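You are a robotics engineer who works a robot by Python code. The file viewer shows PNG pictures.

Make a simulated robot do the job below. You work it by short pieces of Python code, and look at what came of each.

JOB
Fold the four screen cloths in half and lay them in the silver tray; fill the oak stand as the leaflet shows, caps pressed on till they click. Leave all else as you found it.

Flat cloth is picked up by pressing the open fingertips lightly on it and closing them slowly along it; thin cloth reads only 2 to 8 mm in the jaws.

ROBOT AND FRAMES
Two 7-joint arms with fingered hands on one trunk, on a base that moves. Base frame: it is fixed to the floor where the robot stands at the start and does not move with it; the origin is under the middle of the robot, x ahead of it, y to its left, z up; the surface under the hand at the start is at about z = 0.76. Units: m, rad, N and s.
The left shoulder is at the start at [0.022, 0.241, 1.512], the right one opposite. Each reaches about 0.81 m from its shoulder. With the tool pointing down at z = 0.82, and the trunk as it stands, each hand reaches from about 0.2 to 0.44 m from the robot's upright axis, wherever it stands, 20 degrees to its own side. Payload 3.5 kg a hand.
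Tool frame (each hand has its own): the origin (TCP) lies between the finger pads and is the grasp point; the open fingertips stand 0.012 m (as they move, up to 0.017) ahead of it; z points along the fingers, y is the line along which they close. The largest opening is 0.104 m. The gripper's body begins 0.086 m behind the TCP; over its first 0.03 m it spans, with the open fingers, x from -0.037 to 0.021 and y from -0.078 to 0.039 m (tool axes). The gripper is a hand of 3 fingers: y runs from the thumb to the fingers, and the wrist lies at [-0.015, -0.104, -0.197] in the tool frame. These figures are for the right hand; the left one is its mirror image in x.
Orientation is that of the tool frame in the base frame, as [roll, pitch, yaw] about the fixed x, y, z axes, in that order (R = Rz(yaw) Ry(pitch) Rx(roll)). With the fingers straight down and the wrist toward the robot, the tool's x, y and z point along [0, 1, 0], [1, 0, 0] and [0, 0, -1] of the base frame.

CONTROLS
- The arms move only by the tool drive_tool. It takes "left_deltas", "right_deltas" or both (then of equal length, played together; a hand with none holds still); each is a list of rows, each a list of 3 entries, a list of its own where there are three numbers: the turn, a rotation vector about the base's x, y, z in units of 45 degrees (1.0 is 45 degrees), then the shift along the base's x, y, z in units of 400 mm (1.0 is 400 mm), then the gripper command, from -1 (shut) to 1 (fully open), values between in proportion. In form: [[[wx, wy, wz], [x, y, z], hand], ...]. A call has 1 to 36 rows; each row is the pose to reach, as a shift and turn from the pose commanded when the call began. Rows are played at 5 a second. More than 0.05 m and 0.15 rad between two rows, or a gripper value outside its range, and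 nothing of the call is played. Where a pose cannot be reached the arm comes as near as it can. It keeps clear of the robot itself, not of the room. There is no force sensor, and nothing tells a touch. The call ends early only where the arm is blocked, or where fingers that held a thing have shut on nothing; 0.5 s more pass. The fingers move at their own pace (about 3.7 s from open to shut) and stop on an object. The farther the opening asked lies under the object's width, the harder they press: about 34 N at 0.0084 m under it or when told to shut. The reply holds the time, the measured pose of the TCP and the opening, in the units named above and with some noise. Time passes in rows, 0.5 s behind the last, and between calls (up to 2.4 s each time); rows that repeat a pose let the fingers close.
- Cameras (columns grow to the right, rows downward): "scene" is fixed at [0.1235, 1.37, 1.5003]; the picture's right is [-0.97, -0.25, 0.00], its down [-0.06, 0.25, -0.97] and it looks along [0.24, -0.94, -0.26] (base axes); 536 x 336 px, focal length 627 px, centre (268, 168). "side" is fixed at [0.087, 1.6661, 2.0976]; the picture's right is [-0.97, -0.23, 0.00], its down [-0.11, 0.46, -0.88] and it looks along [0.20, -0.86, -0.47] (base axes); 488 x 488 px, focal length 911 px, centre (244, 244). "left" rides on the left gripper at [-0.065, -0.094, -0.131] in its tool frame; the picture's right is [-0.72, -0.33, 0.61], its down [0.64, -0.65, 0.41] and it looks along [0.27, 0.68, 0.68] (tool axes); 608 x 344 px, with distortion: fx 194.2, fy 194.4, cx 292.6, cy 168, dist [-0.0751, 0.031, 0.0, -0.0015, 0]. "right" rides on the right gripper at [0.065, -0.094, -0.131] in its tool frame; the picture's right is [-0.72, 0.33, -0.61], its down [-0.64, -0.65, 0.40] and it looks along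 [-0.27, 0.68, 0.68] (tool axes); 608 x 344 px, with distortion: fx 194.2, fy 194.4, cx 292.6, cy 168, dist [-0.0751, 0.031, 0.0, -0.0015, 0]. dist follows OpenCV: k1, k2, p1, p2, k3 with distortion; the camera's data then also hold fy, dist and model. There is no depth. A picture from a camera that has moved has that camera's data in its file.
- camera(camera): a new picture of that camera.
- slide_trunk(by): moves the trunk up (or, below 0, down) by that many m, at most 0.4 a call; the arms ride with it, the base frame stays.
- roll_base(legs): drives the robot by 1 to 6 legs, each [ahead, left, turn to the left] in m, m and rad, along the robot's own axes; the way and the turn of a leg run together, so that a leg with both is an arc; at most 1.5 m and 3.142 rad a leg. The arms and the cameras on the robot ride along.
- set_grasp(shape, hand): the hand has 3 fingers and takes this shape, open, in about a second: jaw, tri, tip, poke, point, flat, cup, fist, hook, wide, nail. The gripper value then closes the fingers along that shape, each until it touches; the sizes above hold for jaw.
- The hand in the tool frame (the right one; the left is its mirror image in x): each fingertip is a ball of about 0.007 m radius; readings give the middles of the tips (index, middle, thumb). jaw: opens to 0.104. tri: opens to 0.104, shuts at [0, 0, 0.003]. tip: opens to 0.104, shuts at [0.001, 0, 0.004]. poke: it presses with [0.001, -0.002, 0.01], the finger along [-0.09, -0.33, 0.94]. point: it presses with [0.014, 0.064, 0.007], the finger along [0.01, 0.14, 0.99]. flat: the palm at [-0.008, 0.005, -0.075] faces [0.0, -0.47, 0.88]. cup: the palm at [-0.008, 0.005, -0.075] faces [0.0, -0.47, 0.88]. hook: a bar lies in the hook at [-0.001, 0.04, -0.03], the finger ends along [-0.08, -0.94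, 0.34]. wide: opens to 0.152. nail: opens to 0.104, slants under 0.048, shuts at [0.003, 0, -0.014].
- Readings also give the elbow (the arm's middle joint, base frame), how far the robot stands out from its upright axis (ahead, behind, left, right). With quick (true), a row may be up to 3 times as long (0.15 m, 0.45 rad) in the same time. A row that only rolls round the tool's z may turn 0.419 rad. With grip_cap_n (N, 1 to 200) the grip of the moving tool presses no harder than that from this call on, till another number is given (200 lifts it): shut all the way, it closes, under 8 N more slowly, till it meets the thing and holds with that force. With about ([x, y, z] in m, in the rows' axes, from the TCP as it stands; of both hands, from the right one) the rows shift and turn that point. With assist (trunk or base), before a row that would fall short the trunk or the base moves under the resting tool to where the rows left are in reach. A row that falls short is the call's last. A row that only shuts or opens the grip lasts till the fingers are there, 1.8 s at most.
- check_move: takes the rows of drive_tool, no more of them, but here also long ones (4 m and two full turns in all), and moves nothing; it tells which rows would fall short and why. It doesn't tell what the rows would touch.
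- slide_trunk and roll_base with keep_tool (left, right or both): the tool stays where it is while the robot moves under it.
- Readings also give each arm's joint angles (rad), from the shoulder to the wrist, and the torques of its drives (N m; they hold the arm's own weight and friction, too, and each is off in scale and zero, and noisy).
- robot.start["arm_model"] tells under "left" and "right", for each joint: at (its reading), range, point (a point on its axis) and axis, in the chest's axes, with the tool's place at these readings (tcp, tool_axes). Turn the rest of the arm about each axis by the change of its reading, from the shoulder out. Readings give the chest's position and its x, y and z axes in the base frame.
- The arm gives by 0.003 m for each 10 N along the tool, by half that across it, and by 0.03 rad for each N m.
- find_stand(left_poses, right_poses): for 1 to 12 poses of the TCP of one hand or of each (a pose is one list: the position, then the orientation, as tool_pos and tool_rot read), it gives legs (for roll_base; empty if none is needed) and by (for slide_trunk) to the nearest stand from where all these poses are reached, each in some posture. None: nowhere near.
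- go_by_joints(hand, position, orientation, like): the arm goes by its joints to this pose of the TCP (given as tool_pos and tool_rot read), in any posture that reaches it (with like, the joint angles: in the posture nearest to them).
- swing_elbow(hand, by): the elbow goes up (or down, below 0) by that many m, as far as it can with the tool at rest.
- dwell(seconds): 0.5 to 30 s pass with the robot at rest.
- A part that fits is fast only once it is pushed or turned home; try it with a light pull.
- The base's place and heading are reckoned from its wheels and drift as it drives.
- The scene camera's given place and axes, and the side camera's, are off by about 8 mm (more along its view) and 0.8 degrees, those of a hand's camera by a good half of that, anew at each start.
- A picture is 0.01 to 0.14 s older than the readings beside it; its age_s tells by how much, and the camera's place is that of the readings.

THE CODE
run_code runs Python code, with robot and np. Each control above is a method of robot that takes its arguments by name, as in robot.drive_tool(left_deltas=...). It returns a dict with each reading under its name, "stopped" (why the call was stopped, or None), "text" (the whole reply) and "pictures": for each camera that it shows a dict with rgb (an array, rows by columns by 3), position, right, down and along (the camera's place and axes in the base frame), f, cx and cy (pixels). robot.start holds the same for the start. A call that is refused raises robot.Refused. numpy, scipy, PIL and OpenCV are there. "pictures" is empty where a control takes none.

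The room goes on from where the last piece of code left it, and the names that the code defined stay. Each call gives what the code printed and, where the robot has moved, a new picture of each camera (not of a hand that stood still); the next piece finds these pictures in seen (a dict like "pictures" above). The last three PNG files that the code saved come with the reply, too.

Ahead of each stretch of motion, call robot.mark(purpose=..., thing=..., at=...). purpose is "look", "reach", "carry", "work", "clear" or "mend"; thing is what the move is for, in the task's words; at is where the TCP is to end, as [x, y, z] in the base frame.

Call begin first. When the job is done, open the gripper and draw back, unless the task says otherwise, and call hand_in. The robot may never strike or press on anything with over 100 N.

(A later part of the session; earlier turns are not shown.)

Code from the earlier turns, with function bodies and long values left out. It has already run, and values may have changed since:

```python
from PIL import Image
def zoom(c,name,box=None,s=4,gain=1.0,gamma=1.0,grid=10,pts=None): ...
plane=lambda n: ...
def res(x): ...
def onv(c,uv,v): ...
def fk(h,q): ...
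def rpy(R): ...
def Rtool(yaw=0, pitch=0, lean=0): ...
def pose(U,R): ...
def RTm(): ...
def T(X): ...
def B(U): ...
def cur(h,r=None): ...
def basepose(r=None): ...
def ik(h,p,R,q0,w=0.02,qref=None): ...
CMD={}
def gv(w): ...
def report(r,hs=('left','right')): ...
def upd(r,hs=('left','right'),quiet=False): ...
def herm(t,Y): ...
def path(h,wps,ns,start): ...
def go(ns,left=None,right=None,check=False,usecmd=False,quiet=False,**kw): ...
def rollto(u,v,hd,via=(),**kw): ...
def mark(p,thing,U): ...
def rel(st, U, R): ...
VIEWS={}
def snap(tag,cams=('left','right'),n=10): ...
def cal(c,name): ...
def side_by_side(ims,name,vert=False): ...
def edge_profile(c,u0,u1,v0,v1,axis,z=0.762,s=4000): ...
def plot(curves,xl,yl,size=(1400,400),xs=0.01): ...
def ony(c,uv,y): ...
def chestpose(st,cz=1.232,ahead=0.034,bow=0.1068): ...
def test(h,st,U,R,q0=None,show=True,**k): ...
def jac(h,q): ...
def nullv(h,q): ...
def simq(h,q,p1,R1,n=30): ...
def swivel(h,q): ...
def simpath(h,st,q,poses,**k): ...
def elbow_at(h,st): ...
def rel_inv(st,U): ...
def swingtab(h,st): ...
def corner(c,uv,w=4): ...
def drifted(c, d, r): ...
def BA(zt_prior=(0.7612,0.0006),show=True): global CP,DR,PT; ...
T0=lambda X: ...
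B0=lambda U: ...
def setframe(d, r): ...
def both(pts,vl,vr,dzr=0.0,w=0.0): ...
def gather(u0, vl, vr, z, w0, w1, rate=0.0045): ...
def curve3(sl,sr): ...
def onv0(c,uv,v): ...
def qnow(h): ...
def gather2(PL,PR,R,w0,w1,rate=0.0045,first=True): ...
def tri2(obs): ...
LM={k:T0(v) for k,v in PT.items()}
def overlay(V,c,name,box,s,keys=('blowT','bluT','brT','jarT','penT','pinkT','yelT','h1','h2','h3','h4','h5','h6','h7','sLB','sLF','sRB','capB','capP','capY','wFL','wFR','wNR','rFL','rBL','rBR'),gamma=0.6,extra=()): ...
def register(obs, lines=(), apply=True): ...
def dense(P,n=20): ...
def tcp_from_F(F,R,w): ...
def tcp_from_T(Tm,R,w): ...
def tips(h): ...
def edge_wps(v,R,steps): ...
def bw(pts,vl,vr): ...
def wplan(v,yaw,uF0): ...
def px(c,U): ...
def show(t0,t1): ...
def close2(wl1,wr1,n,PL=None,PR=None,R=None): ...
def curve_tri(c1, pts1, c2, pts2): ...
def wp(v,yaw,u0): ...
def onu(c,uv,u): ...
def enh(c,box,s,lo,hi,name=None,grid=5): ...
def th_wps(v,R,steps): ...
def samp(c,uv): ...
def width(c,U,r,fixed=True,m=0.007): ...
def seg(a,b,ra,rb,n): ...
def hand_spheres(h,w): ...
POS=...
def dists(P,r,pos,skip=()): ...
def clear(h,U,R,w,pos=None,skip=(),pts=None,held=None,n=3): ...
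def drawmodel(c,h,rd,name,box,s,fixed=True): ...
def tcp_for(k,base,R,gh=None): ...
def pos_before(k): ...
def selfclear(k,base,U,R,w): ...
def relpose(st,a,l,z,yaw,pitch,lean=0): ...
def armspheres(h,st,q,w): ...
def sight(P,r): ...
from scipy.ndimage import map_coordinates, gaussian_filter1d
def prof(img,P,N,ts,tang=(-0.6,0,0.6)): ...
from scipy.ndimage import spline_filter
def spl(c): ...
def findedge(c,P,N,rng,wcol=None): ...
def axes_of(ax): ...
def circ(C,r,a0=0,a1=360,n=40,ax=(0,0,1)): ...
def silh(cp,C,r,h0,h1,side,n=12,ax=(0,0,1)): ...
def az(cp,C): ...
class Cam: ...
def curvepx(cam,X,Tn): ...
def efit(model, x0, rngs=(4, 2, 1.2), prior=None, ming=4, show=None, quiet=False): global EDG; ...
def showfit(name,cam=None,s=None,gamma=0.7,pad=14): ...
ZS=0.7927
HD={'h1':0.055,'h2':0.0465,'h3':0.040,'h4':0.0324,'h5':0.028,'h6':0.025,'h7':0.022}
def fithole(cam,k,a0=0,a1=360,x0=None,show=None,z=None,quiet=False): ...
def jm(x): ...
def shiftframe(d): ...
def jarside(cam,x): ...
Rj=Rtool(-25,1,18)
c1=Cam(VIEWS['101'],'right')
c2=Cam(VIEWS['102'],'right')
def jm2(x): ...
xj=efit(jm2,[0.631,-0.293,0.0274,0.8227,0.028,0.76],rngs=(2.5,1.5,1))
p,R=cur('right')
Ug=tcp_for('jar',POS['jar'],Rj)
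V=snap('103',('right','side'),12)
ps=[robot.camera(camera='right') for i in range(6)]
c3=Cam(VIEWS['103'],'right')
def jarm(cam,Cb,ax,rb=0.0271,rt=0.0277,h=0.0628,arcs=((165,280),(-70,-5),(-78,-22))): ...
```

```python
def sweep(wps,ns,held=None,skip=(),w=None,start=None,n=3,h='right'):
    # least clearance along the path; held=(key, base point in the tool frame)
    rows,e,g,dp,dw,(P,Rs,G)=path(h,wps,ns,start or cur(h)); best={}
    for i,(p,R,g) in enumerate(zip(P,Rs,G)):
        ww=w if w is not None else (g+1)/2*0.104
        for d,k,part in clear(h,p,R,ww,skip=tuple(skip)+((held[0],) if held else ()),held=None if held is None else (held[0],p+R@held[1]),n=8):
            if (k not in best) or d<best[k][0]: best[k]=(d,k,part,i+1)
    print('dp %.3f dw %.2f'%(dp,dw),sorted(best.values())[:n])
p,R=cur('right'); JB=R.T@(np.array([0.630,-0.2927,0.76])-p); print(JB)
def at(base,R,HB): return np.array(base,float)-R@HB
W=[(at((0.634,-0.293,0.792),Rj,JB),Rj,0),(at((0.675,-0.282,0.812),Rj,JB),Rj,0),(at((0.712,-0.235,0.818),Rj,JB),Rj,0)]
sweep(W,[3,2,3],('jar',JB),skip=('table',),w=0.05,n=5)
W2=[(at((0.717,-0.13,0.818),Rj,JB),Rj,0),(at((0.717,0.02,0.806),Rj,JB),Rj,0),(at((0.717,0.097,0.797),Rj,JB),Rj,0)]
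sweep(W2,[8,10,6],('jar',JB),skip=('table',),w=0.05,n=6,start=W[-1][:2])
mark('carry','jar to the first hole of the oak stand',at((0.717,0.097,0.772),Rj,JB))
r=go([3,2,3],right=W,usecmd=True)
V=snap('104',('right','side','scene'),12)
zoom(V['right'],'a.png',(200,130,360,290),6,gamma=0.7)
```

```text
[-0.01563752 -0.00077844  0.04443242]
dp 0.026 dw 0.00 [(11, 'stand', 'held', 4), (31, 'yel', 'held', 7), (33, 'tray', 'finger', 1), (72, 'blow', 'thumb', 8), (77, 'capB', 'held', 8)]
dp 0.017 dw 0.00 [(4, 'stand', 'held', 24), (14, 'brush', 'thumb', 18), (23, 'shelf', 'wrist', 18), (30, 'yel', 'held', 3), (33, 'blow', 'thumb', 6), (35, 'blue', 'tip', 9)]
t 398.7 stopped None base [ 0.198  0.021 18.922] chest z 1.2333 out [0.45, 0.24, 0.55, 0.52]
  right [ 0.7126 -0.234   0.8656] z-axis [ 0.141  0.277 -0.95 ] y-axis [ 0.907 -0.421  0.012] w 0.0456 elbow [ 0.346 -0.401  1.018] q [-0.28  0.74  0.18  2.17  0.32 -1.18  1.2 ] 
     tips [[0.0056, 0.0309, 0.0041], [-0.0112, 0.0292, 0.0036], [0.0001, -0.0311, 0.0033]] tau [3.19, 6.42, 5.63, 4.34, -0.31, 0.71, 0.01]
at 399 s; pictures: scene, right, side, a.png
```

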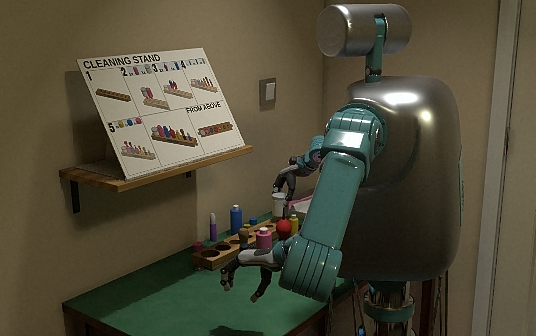

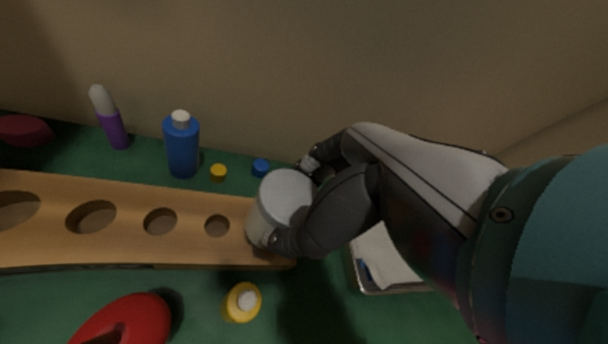

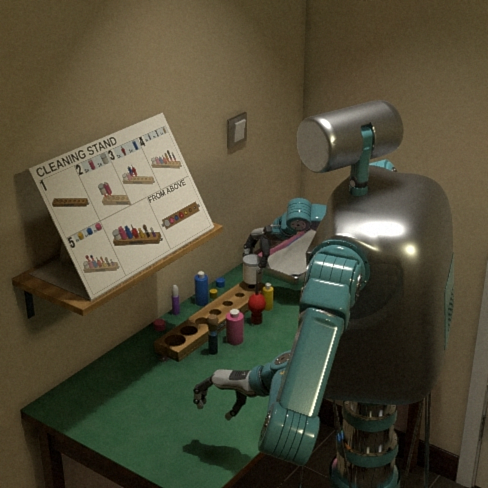

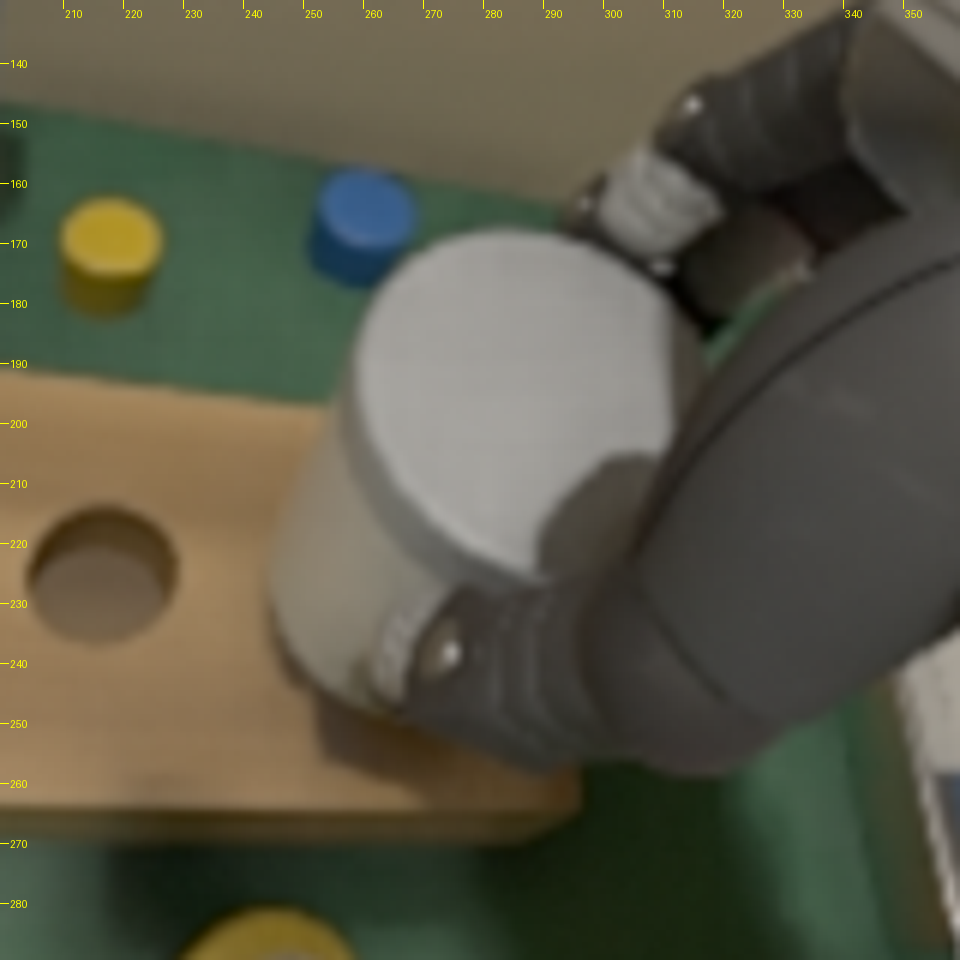

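```python
c4=Cam(VIEWS['104'],'right')
OBS=[]   # (view tag, hole, edge pixels)
def addhole(tag,k,a0=0,a1=360,show=None):
    cam=Cam(VIEWS[tag],'right'); x=fithole(cam,k,a0,a1,x0=[*LM[k][:2],HD[k]/2],quiet=True,show=show)
    OBS[:]=[o for o in OBS if o[:2]!=(tag,k)]+[(tag,k,EDG[0][1].copy())]; print(tag,k,((x[:2]-LM[k][:2])*1000).round(1),'D %.1f'%(x[2]*2000),len(EDG[0][1])); return x
HD.update(h4=0.033,h5=0.0295,h6=0.026,h7=0.022)
for tag,ks in (('101',(5,6,7)),('102',(4,5,6,7)),('103',(5,6,7)),('104',(3,4,5,6))):
    for i in ks: addhole(tag,'h%d'%i)
zoom(c4.raw,'a.png',(0,70,330,344),3.5,gamma=0.7)
```

```text
101 h5 [ 0.1 -0.2] D 29.5 48
101 h6 [0.2 0. ] D 26.0 48
101 h7 [-0.3  0.3] D 21.9 48
102 h4 [-0.1 -0.7] D 33.0 41
102 h5 [-0.4  0.3] D 29.5 48
102 h6 [-0.3  0.5] D 25.9 48
102 h7 [-0.7  0.9] D 21.9 48
103 h5 [-0.4  0.4] D 29.5 48
103 h6 [-0.2  0.8] D 26.0 48
103 h7 [-0.8  1.1] D 21.8 48
104 h3 [0.1 2.1] D 40.2 21
104 h4 [0.4 0.8] D 33.5 48
104 h5 [0.1 1.4] D 30.0 48
104 h6 [0.1 1.5] D 26.6 48
at 399 s; pictures: a.png
```

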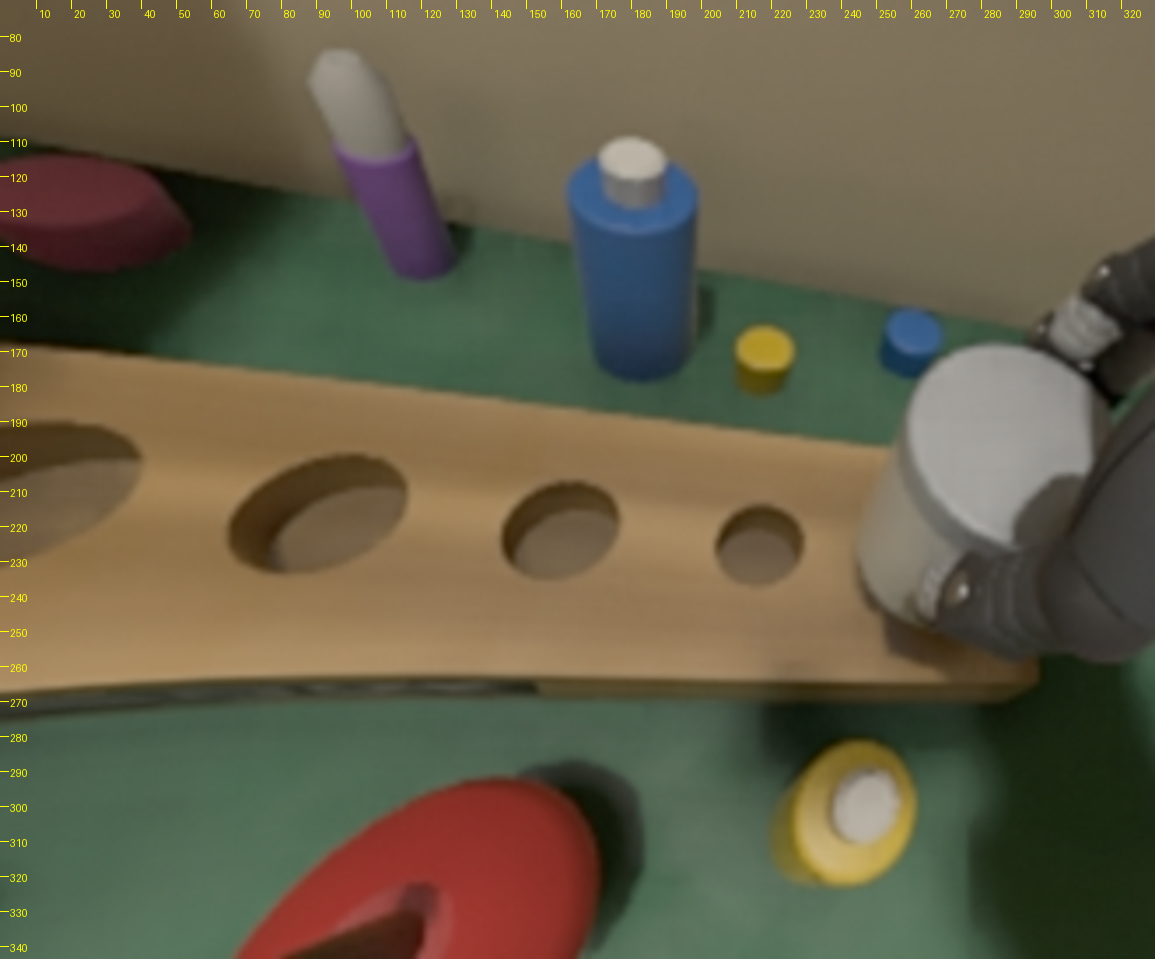

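```python
W2=[(at((0.7175,-0.12,0.817),Rj,JB),Rj,0),(at((0.7175,0.035,0.803),Rj,JB),Rj,0)]
sweep(W2,[4,6],('jar',JB),skip=('table',),w=0.05,n=5,start=CMD['right'])
r=go([4,6],right=W2,usecmd=True)
V=snap('105',('right','side','scene'),12)
zoom(V['right'],'a.png',(130,140,340,300),5,gamma=0.6)
```

```text
dp 0.038 dw 0.00 [(10, 'stand', 'held', 10), (14, 'brush', 'thumb', 9), (24, 'shelf', 'wrist', 8), (31, 'yel', 'held', 1), (32, 'blow', 'thumb', 3)]
t 401.2 stopped None base [ 0.198  0.021 18.922] chest z 1.2331 out [0.54, 0.24, 0.55, 0.36]
  right [0.7179 0.0359 0.8503] z-axis [ 0.141  0.277 -0.95 ] y-axis [ 0.908 -0.419  0.012] w 0.0456 elbow [ 0.433 -0.204  0.947] q [ 0.34  0.22 -0.55  1.91 -0.26 -1.56  1.4 ] 
     tips [[0.0056, 0.0309, 0.0041], [-0.0119, 0.0285, 0.0042], [0.0001, -0.0311, 0.0033]] tau [8.92, -0.46, 2.19, 5.69, -0.53, 0.63, 0.12]
at 401 s; pictures: scene, right, side, a.png
```

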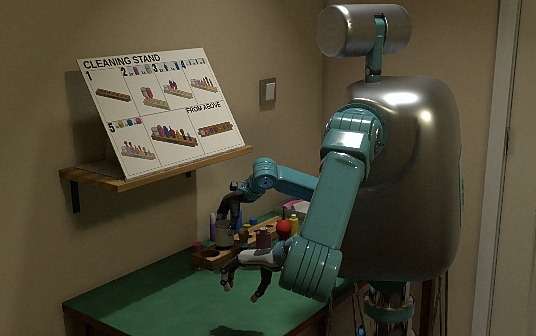

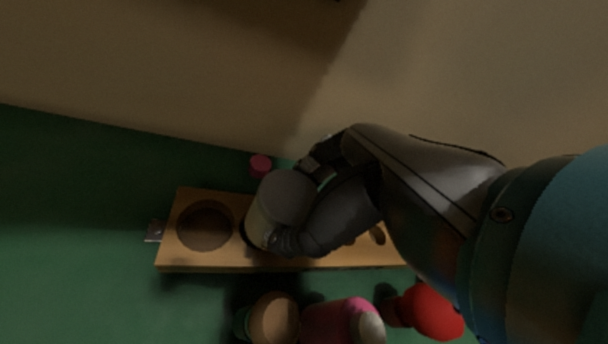

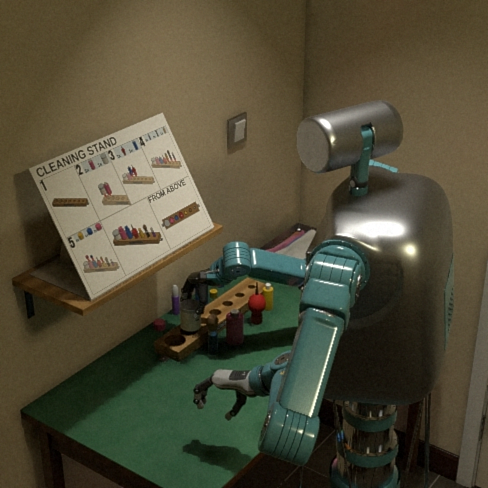

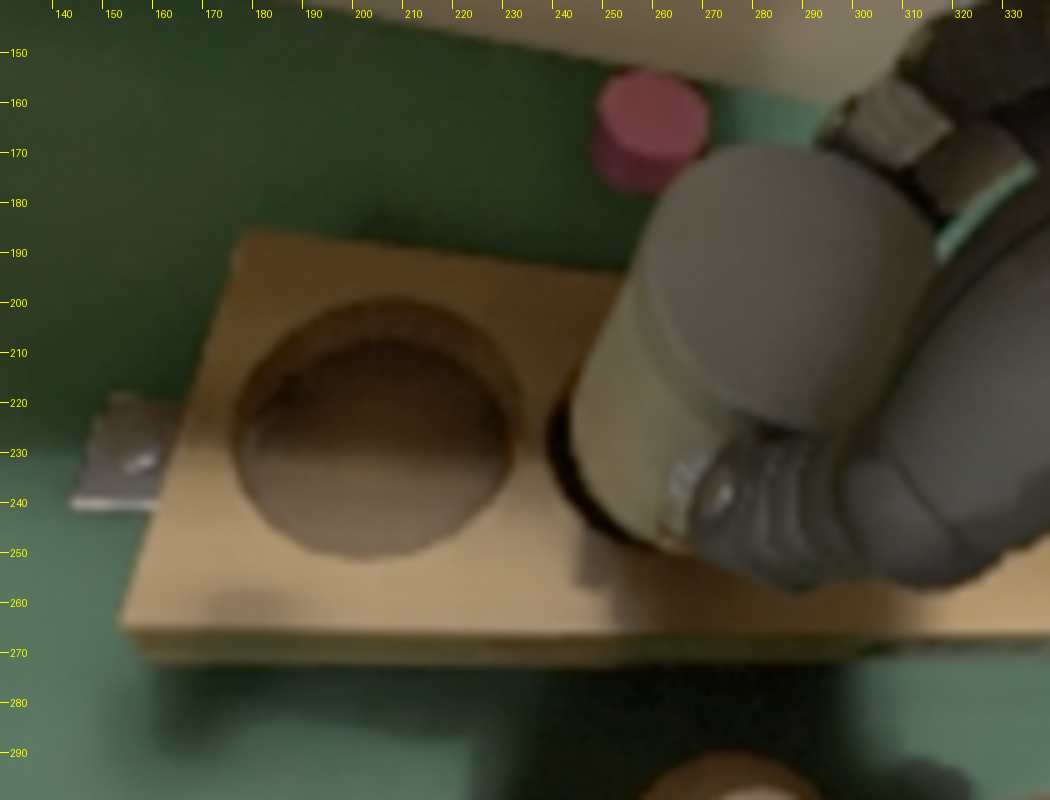

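```python
V=snap('105',('right','side','scene'),30)
c5=Cam(V,'right')
xh1=efit(lambda x:[(c5,*circ([x[0],x[1],ZS],x[2],0,360,60))],[0.7167,0.098,0.028],rngs=(3,1.5,1),ming=1.2,show='a.png')
def jarfit(cam,tag,show=None,**k):
    rd=cam.raw['read']; p,R=cur('right',rd); b0=p+R@JB
    x=efit(lambda x:jarm(cam,np.array([x[0],x[1],b0[2]+0.002]),[x[2],x[3],1],**k),[b0[0],b0[1],0,0],rngs=(2.5,1.5,1),ming=1.2,show=show)
    print(tag,'bottom minus expected mm',((x[:2]-b0[:2])*1000).round(2),'top',((x[:2]+0.0628*x[2:]-b0[:2])*1000).round(2),'z',b0[2].round(4)); return x
jarfit(c3,'103'); jarfit(c4,'104'); x5=jarfit(c5,'105','b.png')
```

```text
fit [0.7169 0.0992 0.0277] | n,mean,sd [(59, 0.02, 0.23)]
fit [ 0.6294 -0.2925  0.0123  0.0041] | n,mean,sd [(20, 0.03, 0.35), (12, 0.04, 0.17), (12, 0.12, 0.25), (12, -0.02, 0.14)]
103 bottom minus expected mm [-0.63  0.21] top [0.14 0.47] z 0.76
fit [ 0.7107 -0.2344  0.0156 -0.0016] | n,mean,sd [(20, -0.01, 0.3), (12, 0.03, 0.2), (12, 0.11, 0.14), (11, -0.08, 0.6)]
104 bottom minus expected mm [-1.24  0.45] top [-0.26  0.36] z 0.8185
fit [ 7.166e-01  3.620e-02  7.000e-04 -3.900e-03] | n,mean,sd [(20, 0.09, 0.42), (12, 0.01, 0.14), (12, 0.09, 0.15), (12, 0.09, 0.09)]
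105 bottom minus expected mm [-0.72  1.1 ] top [-0.68  0.85] z 0.8032
at 401 s; pictures: a.png, b.png
```

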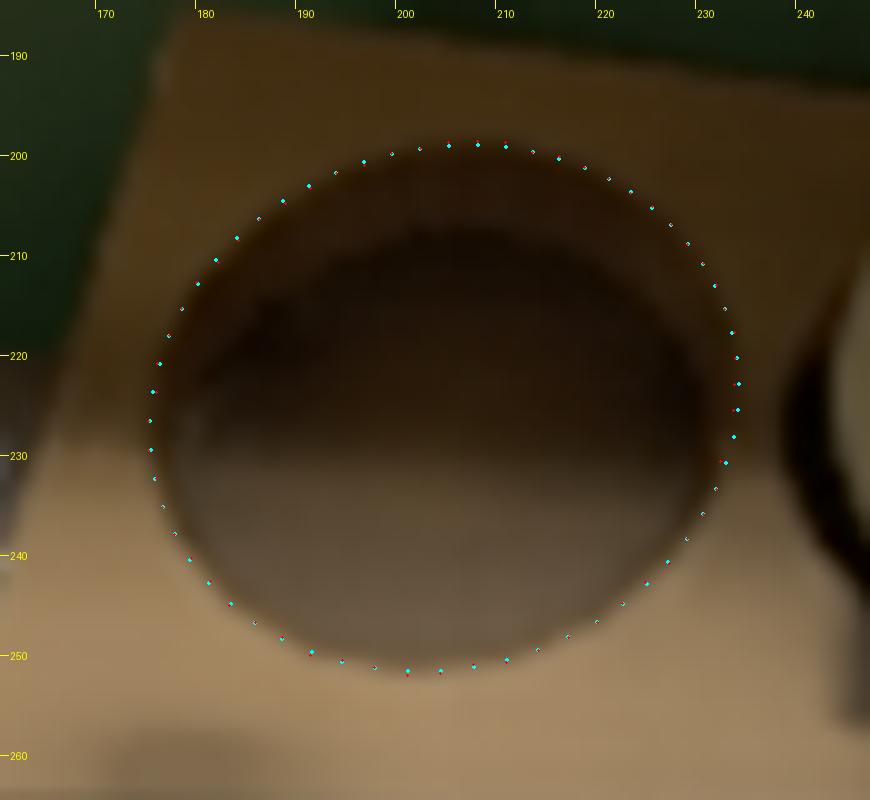

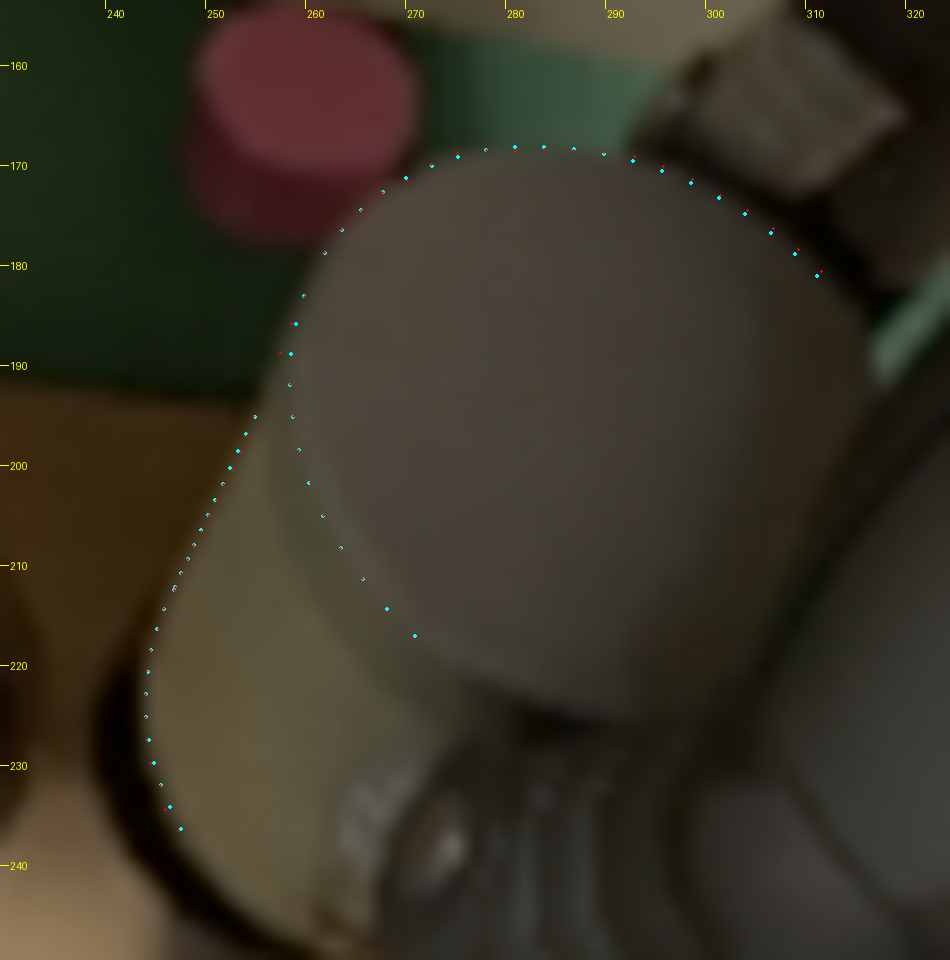

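```python
GAM=[2.2]
def spl(c):
    key='spl%.1f'%GAM[0]
    if key not in c: c[key]=np.stack([spline_filter((c['f32'][...,i].astype(float)/255)**GAM[0],3) for i in range(3)],-1)
    return c[key]
def findedge(c,P,N,rng,wcol=None):
    ts=np.arange(-rng-1.5,rng+1.51,0.25); pr=prof(spl(c),P,N,ts)
    g=gaussian_filter1d(pr,1.6,axis=1,order=1)*4
    lev=np.maximum(pr.mean(1,keepdims=True),1e-4); g=g*255/GAM[0]*lev**(1/GAM[0]-1)     # in grey levels, one scale per profile
    m=np.linalg.norm(g,axis=2)
    mm=m.copy(); pk=np.zeros_like(m,bool); pk[:,1:-1]=(m[:,1:-1]>=m[:,:-2])&(m[:,1:-1]>=m[:,2:]); mm[~pk]=0; mm[:,np.abs(ts)>rng]=0
    i=np.clip(mm.argmax(1),1,len(ts)-2); j=np.arange(len(P)); a,b_,c_=m[j,i-1],m[j,i],m[j,i+1]
    t=ts[i]+0.25*np.clip(0.5*(a-c_)/(a-2*b_+c_-1e-9),-1,1)
    return t,mm[j,i]
for g in (1.0,1.6,2.2):
    GAM[0]=g; print('gamma',g)
    for cam in (c1,c2,c4):
        for k in ('h5','h6'): fithole(cam,k)
    efit(lambda x:[(c5,*circ([x[0],x[1],ZS],x[2],0,360,60))],[0.7167,0.098,0.028],rngs=(3,1.5,1),ming=1.2)
    efit(jm2,[0.631,-0.293,0.0274,0.8247,0.028,0.762],rngs=(2,1.5,1))
```

```text
gamma 1.0
fit [ 0.7165 -0.1273  0.0148] | n,mean,sd [(48, -0.0, 0.16)]
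fit [ 0.7166 -0.1828  0.013 ] | n,mean,sd [(48, -0.0, 0.17)]
fit [ 0.7161 -0.1268  0.0147] | n,mean,sd [(48, 0.03, 0.17)]
fit [ 0.7161 -0.1823  0.0129] | n,mean,sd [(48, 0.01, 0.14)]
fit [ 0.7166 -0.1257  0.015 ] | n,mean,sd [(48, -0.03, 0.17)]
fit [ 0.7165 -0.1813  0.0133] | n,mean,sd [(48, -0.03, 0.15)]
fit [0.7169 0.0992 0.0277] | n,mean,sd [(59, 0.02, 0.23)]
fit [ 0.6303 -0.2928  0.0271  0.8248  0.0277  0.762 ] | n,mean,sd [(30, -0.02, 0.16), (16, 0.05, 0.16), (21, -0.02, 0.3), (9, 0.2, 0.13), (10, -0.01, 0.09), (20, 0.02, 0.12), (12, 0.01, 0.1), (12, -0.06, 0.22), (12, 0.02, 0.23)]
gamma 1.6
fit [ 0.7165 -0.1273  0.015 ] | n,mean,sd [(48, -0.01, 0.19)]
fit [ 0.7167 -0.1827  0.0133] | n,mean,sd [(48, -0.01, 0.12)]
fit [ 0.7161 -0.1268  0.015 ] | n,mean,sd [(48, 0.01, 0.12)]
fit [ 0.7162 -0.1823  0.0132] | n,mean,sd [(48, 0.0, 0.16)]
fit [ 0.7167 -0.1256  0.0152] | n,mean,sd [(48, -0.01, 0.16)]
fit [ 0.7166 -0.1813  0.0135] | n,mean,sd [(48, -0.02, 0.13)]
fit [0.717  0.0992 0.0279] | n,mean,sd [(59, 0.01, 0.23)]
fit [ 0.6303 -0.2928  0.0269  0.8248  0.0275  0.762 ] | n,mean,sd [(30, -0.02, 0.16), (16, -0.0, 0.18), (21, -0.02, 0.29), (8, 0.16, 0.09), (10, -0.0, 0.11), (20, 0.01, 0.11), (12, 0.06, 0.08), (12, -0.04, 0.26), (12, -0.01, 0.19)]
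gamma 2.2
fit [ 0.7166 -0.1273  0.0152] | n,mean,sd [(48, -0.02, 0.16)]
fit [ 0.7167 -0.1827  0.0136] | n,mean,sd [(48, 0.02, 0.12)]
fit [ 0.7161 -0.1267  0.0152] | n,mean,sd [(48, 0.01, 0.14)]
fit [ 0.7162 -0.1822  0.0134] | n,mean,sd [(48, -0.01, 0.13)]
fit [ 0.7167 -0.1256  0.0153] | n,mean,sd [(48, 0.01, 0.2)]
fit [ 0.7167 -0.1813  0.0137] | n,mean,sd [(48, -0.02, 0.12)]
fit [0.717  0.0992 0.0281] | n,mean,sd [(59, -0.0, 0.22)]
fit [ 0.6302 -0.2927  0.0268  0.8248  0.0273  0.7621] | n,mean,sd [(30, -0.01, 0.14), (16, -0.02, 0.15), (21, 0.0, 0.26), (8, 0.11, 0.15), (9, -0.02, 0.08), (20, 0.02, 0.12), (12, 0.07, 0.07), (12, -0.07, 0.28), (11, 0.01, 0.16)]
at 401 s; pictures: none, as the robot has not moved
```

```python
GAM[0]=2.2
x5=jarfit(c5,'105',rb=0.0268,rt=0.0273)
p,R=cur('right'); JB5=R.T@(np.array([x5[0],x5[1],(p+R@JB)[2]])-p); print(JB5,JB)
H1=np.array([0.7170,0.0992])
pc,Rc=CMD['right']; print('cmd-meas',((pc-p)*1000).round(2))
Wt=at((*H1,ZS+0.0035),R,JB5)
r=go([3,2],right=[(Wt+[0,-0.012,0.005],R,0),(Wt,R,0)])
V=snap('106',('right','side','scene'),30); c6=Cam(V,'right')
p,R=cur('right'); print('bottom',(p+R@JB5).round(4))
zoom(V['right'],'a.png',(215,155,335,275),8,gamma=0.55,pts=c6.pj(circ([*H1,ZS],0.0281,n=36)[0]))
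zoom(V['side'],'b.png',(150,295,210,365),13,gamma=0.55)
```

```text
fit [ 0.717   0.0359 -0.0076  0.003 ] | n,mean,sd [(20, 0.15, 0.18), (12, 0.03, 0.12), (12, 0.2, 0.24), (12, 0.1, 0.13)]
105 bottom minus expected mm [-0.3   0.83] top [-0.78  1.02] z 0.8032
[-0.01503711 -0.00140163  0.04462089] [-0.01563752 -0.00077844  0.04443242]
cmd-meas [ 0.02  0.11 -0.2 ]
t 402.7 stopped None base [ 0.198  0.021 18.922] chest z 1.2333 out [0.56, 0.24, 0.55, 0.33]
  right [0.718  0.0991 0.8435] z-axis [ 0.141  0.279 -0.95 ] y-axis [ 0.908 -0.419  0.012] w 0.0453 elbow [ 0.464 -0.166  0.96 ] q [ 0.49  0.15 -0.74  1.72 -0.27 -1.57  1.56] 
     tips [[0.0056, 0.0309, 0.0041], [-0.0109, 0.0304, 0.0037], [0.0001, -0.0311, 0.0033]] tau [10.1, -1.69, 2.71, 5.6, -0.62, 0.52, 0.14]
bottom [0.7171 0.0992 0.7964]
at 403 s; pictures: scene, right, side, a.png, b.png
```

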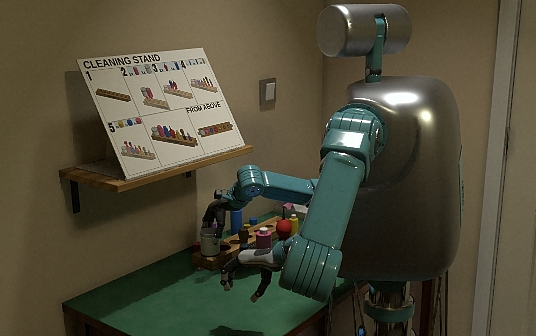

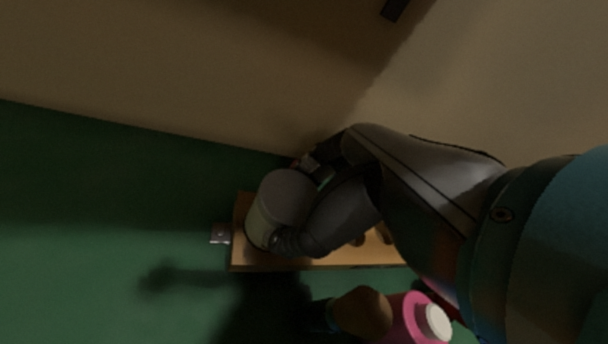

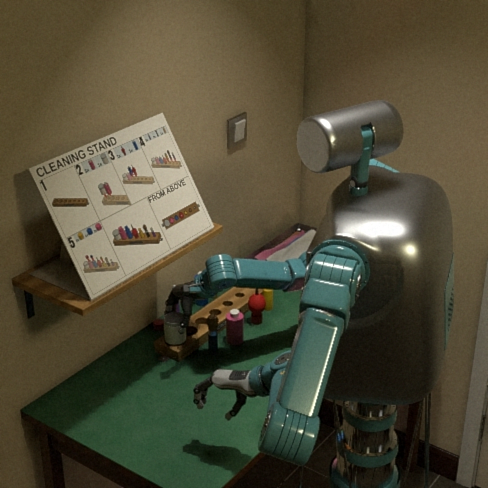

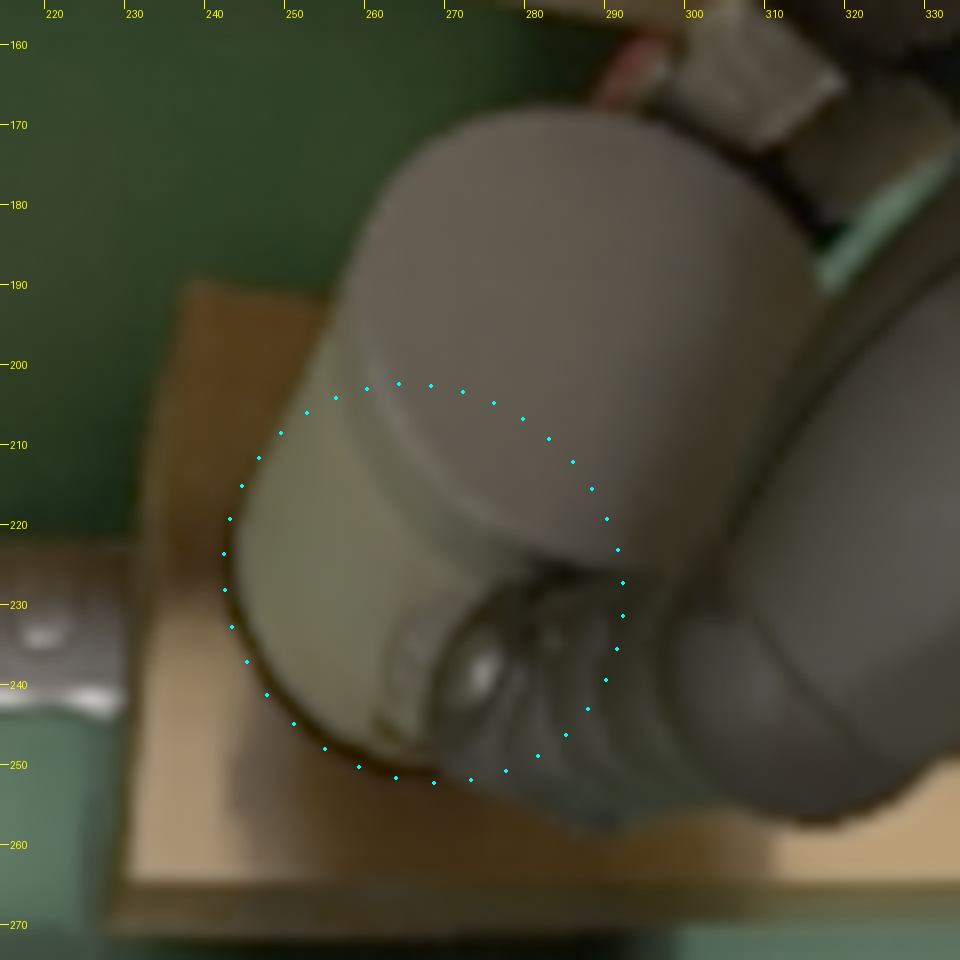

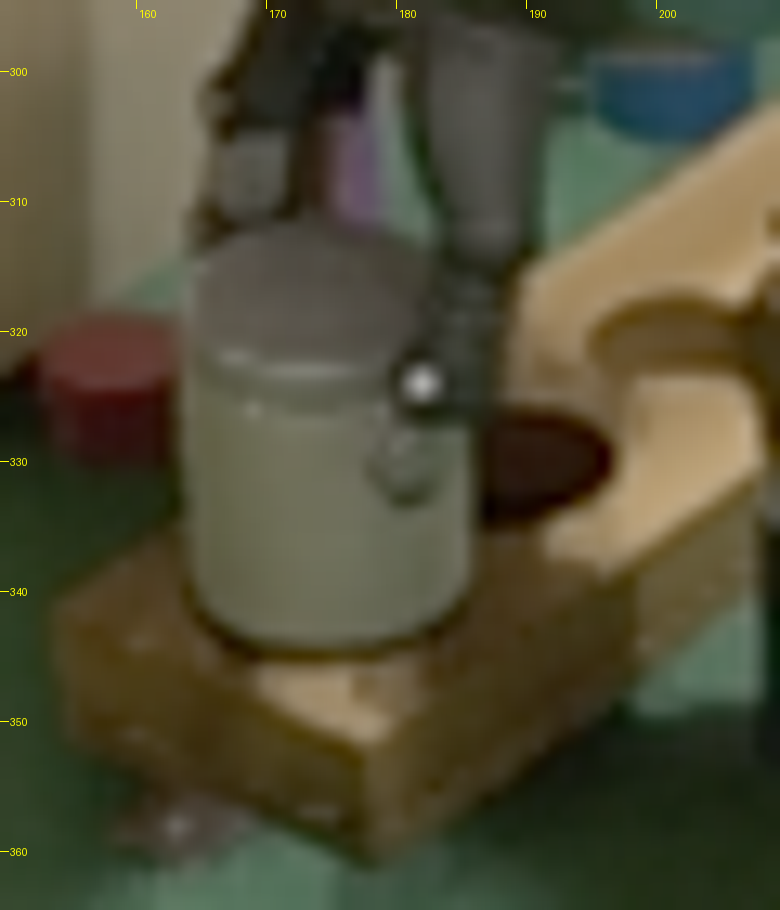

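```python
s1=Cam(VIEWS['101'],'side'); s6=Cam(V,'side')
xs=efit(lambda x:[(s1,*circ([x[0],x[1],ZS],x[2],0,360,40))],[0.7167,0.098,0.028],rngs=(1.5,1,1),ming=2)
def sidecyl(cam,C,r,h0,h1,arc=65,sides=(1,-1)):
    cp=cam.pos(); a=az(cp,C); return [(cam,*circ(C,r,a-arc,a+arc,16))]+[(cam,*silh(cp,C,r,h0,h1,s_,8)) for s_ in sides]
xq=efit(lambda x:sidecyl(s6,np.array([x[0],x[1],0.7984]),x[2],0.004,0.025),[0.717,0.099,0.0268],rngs=(1.5,1,1),ming=2,show='a.png')
xq0=efit(lambda x:sidecyl(s1,np.array([x[0],x[1],0.762]),x[2],0.004,0.025),[0.63,-0.293,0.0268],rngs=(1.5,1,1),ming=2)
d=xq[:2]-xs[:2]; e=s6.pos()[:2]-xs[:2]; e/=np.linalg.norm(e); print('toward camera %.1f, across %.1f mm'%(1000*d@e,1000*np.cross(e,d)))
x6=jarfit(c6,'106',rb=0.0268,rt=0.0273)
```

```text
fit [0.7161 0.0978 0.0277] | n,mean,sd [(40, -0.01, 0.12)]
fit [0.716  0.0961 0.0271] | n,mean,sd [(16, -0.01, 0.14), (8, 0.02, 0.13), (8, 0.01, 0.07)]
fit [ 0.6308 -0.2951  0.0273] | n,mean,sd [(14, 0.07, 0.23), (8, -0.04, 0.26), (8, 0.02, 0.1)]
toward camera -1.2, across 1.2 mm
fit [ 0.7156  0.099   0.0296 -0.0079] | n,mean,sd [(20, -0.01, 0.18), (11, -0.0, 0.61), (12, -0.05, 0.22), (12, 0.04, 0.13)]
106 bottom minus expected mm [-1.75  0.68] top [0.11 0.18] z 0.7964
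at 403 s; pictures: a.png
```

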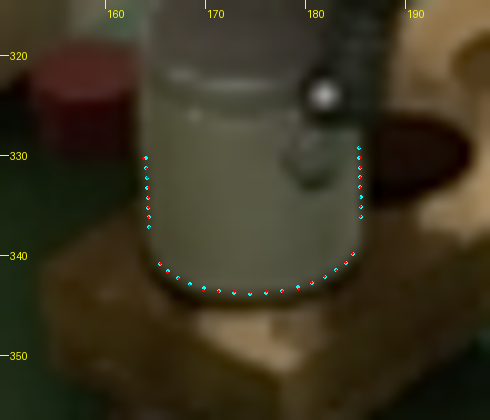

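```python
showfit('a.png',c6,gamma=0.55)
ims=[]
for t in ('103','104','105','106'):
    zoom(VIEWS[t]['right'],'t.png',(235,150,335,265),5,gamma=0.55); ims.append(Image.open('t.png').copy())
im=Image.new('RGB',(1000,1150))
for i,a in enumerate(ims): im.paste(a,((i%2)*500,(i//2)*575))
im.save('b.png')
for t in ('103','104','105','106'):
    rd=VIEWS[t]['right']['read']; p,R=cur('right',rd); cam=Cam(VIEWS[t],'right'); print(t,rd['right_fingertips'],(R.T@(T(cam.raw['position'])-p)).round(4),(R.T@RTm().T@np.array(cam.raw['along'])).round(4))
```

```text
103 [[0.0061, 0.0329, 0.0046], [-0.0112, 0.0292, 0.0036], [0.0001, -0.0311, 0.0033]] [ 0.065  -0.0949 -0.1312] [-0.2708  0.6835  0.6779]
104 [[0.0056, 0.0309, 0.0041], [-0.0112, 0.0292, 0.0036], [0.0001, -0.0311, 0.0033]] [ 0.0646 -0.095  -0.1314] [-0.2697  0.6838  0.678 ]
105 [[0.0056, 0.0309, 0.0041], [-0.0119, 0.0285, 0.0042], [0.0001, -0.0311, 0.0033]] [ 0.0647 -0.095  -0.1313] [-0.2698  0.6839  0.6779]
106 [[0.0056, 0.0309, 0.0041], [-0.0109, 0.0304, 0.0037], [0.0001, -0.0311, 0.0033]] [ 0.0651 -0.095  -0.1312] [-0.2706  0.6839  0.6776]
at 403 s; pictures: a.png, t.png, b.png
```

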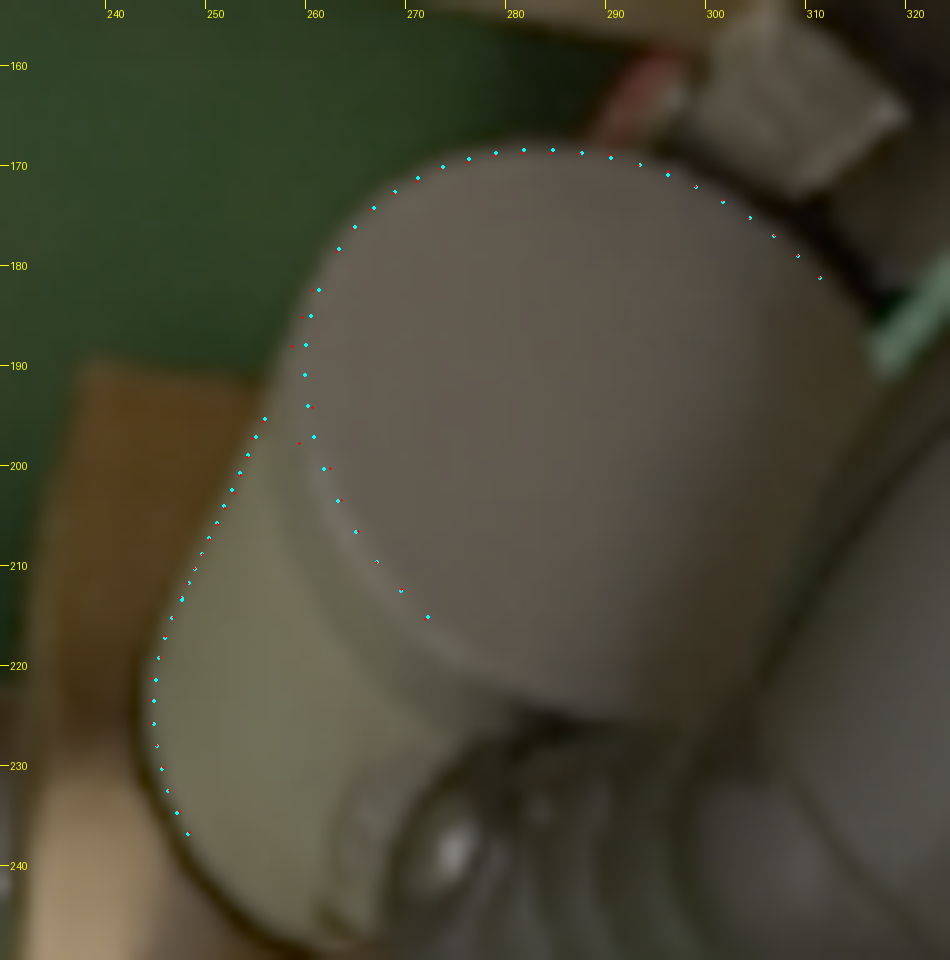

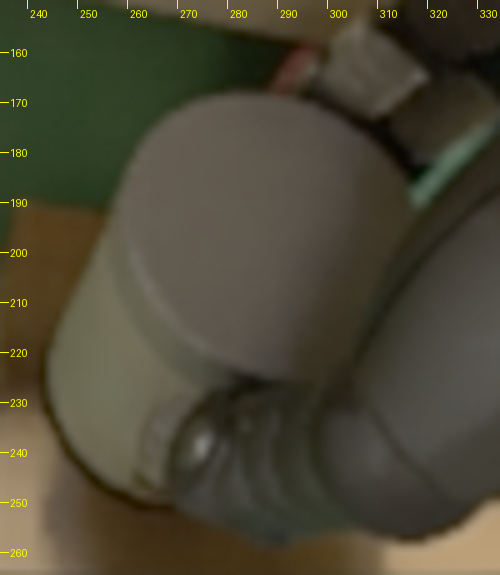

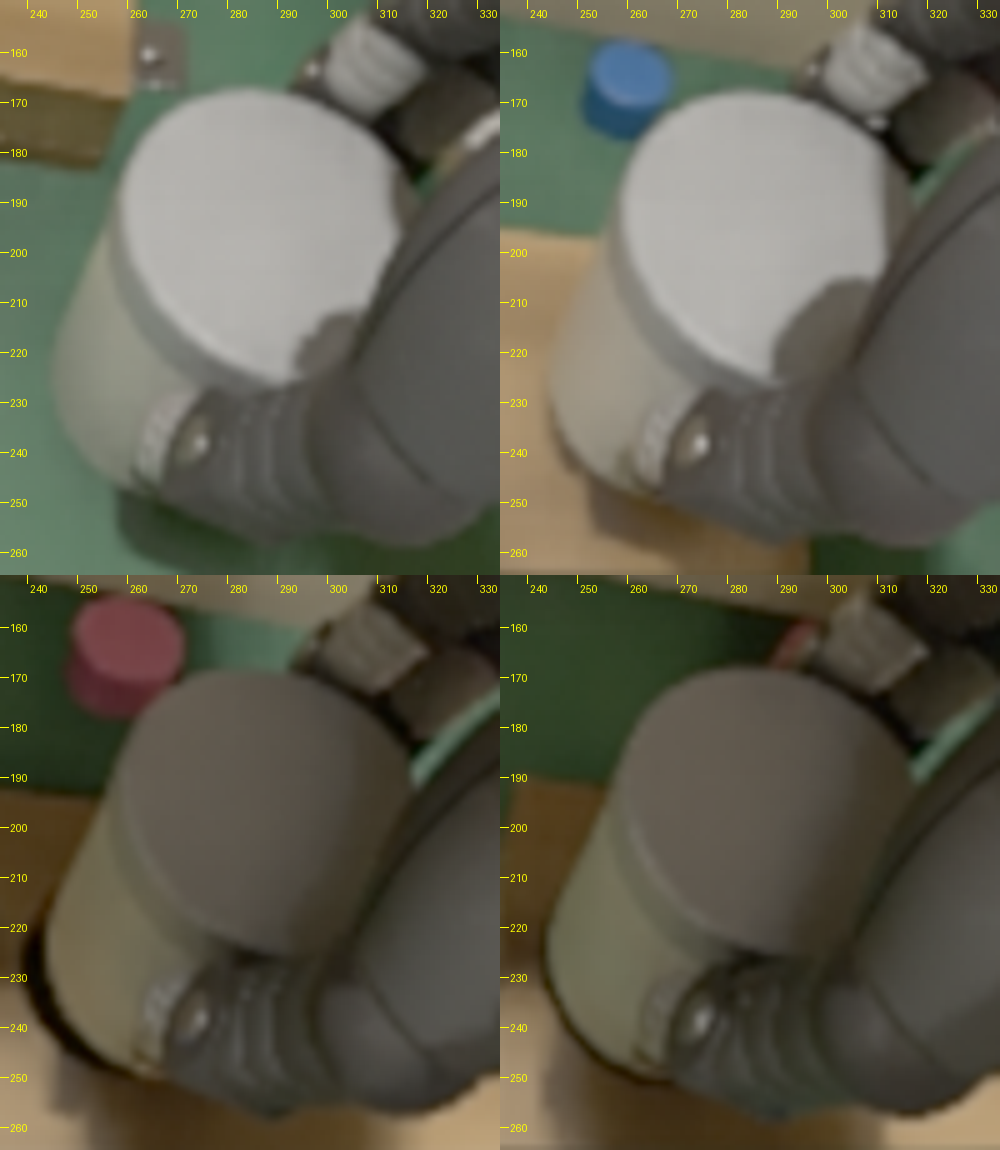

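```python
def jarm3(cam,Cb,ax,rb=0.0268,rt=0.0273,h=0.0628):
    ax=np.array(ax)/np.linalg.norm(ax); cp=cam.pos(); a=az(cp,Cb); Ct=Cb+h*ax
    return [(cam,*circ(Ct,rt,a+160,a+262,20,ax)),(cam,*circ(Cb,rb,a-78,a+5,20,ax)),(cam,*silh(cp,Cb,rb,0.004,0.04,-1,12,ax))]
for g in (1.0,2.2):
  GAM[0]=g; k_=0.0003 if g==1 else 0
  for t in ('102','103','104','105','106'):
    cam=Cam(VIEWS[t],'right'); p,R=cur('right',cam.raw['read']); b0=p+R@JB if t!='102' else np.array([0.630,-0.2927,0.76])
    x=efit(lambda x:jarm3(cam,np.array([x[0],x[1],b0[2]+0.002]),[x[2],x[3],1],0.0268+k_,0.0273+k_),[b0[0],b0[1],0,0],rngs=(2,1.2,1),ming=1.2,quiet=True)
    print(g,t,x.round(4),'bottom-exp',((x[:2]-b0[:2])*1000).round(2),'top',((x[:2]+0.0628*x[2:]-b0[:2])*1000).round(2))
showfit('a.png',gamma=0.55)
```

```text
1.0 102 [ 0.6299 -0.2929  0.0133  0.0034] bottom-exp [-0.14 -0.18] top [0.7  0.03]
1.0 103 [ 0.629  -0.2923  0.0283 -0.0064] bottom-exp [-0.97  0.35] top [ 0.81 -0.05]
1.0 104 [ 0.7102 -0.2343  0.0358 -0.0142] bottom-exp [-1.74  0.58] top [ 0.51 -0.31]
1.0 105 [ 0.7159  0.0364  0.0287 -0.0245] bottom-exp [-1.38  1.36] top [ 0.43 -0.18]
1.0 106 [ 0.7158  0.0992  0.032  -0.0198] bottom-exp [-1.58  0.91] top [ 0.43 -0.34]
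2.2 102 [ 0.6298 -0.2928  0.0098  0.0049] bottom-exp [-0.17 -0.11] top [0.45 0.19]
2.2 103 [ 0.629  -0.2923  0.0202  0.0011] bottom-exp [-1.02  0.37] top [0.25 0.44]
2.2 104 [ 0.7104 -0.2342  0.0214 -0.0054] bottom-exp [-1.54  0.62] top [-0.19  0.29]
2.2 105 [ 0.7163  0.0361  0.0144 -0.0133] bottom-exp [-0.96  1.07] top [-0.05  0.24]
2.2 106 [ 0.7161  0.099   0.0145 -0.0083] bottom-exp [-1.25  0.67] top [-0.34  0.15]
at 403 s; pictures: a.png
```

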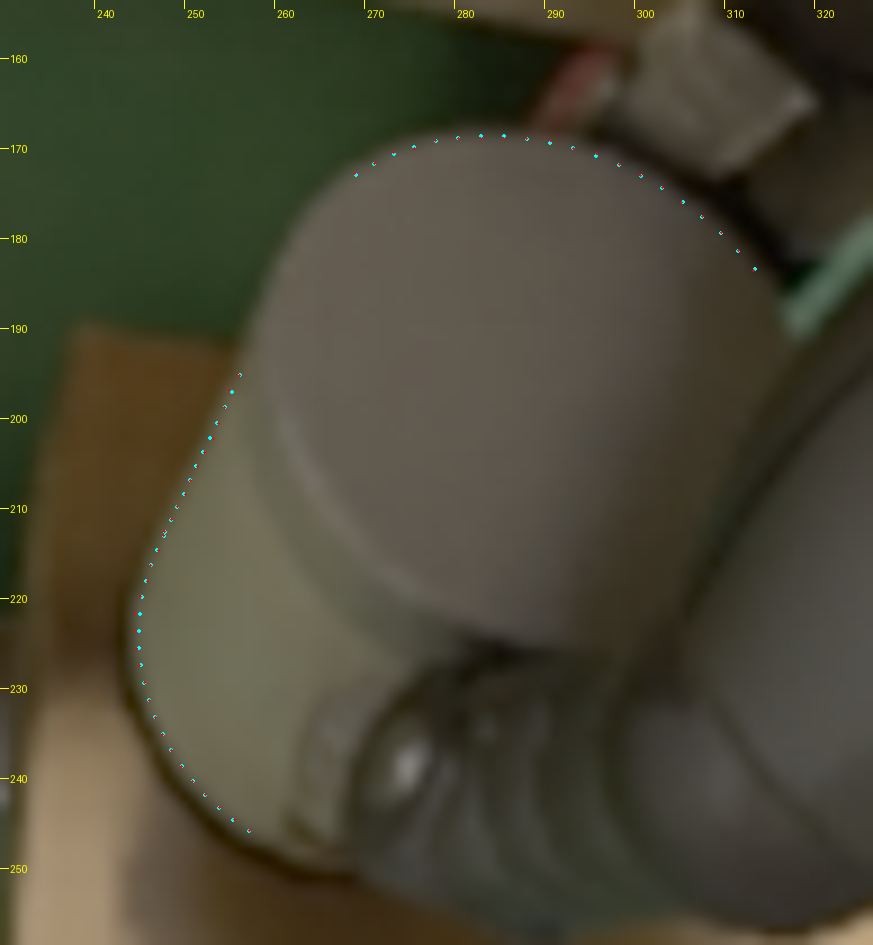

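```python
pc,Rc=CMD['right']; p,R=cur('right'); print(((pc-p)*1000).round(2))
d=np.array([0.0009,0.0003,0])
r=go([1,4],right=[(p+d+[0,0,-0.0015],R,0),(p+d+[-0.0002,0.0001,-0.0243],R,0)])
V=snap('107',('right','side'),16); c7=Cam(V,'right')
zoom(V['right'],'a.png',(215,145,335,275),7,gamma=0.55)
zoom(V['side'],'b.png',(150,295,210,365),12,gamma=0.55)
```

```text
[-0.05  0.11 -0.2 ]
t 404.2 stopped None base [ 0.198  0.021 18.922] chest z 1.2333 out [0.56, 0.24, 0.55, 0.33]
  right [0.7188 0.0998 0.8186] z-axis [ 0.141  0.279 -0.95 ] y-axis [ 0.908 -0.419  0.012] w 0.0456 elbow [ 0.458 -0.167  0.957] q [ 0.47  0.14 -0.74  1.65 -0.29 -1.5   1.59] 
     tips [[0.0056, 0.0309, 0.0041], [-0.0113, 0.0295, 0.0035], [0.0001, -0.0311, 0.0033]] tau [10.14, -1.98, 2.44, 5.6, -0.68, 0.51, 0.14]
at 404 s; pictures: scene, right, side, a.png, b.png
```

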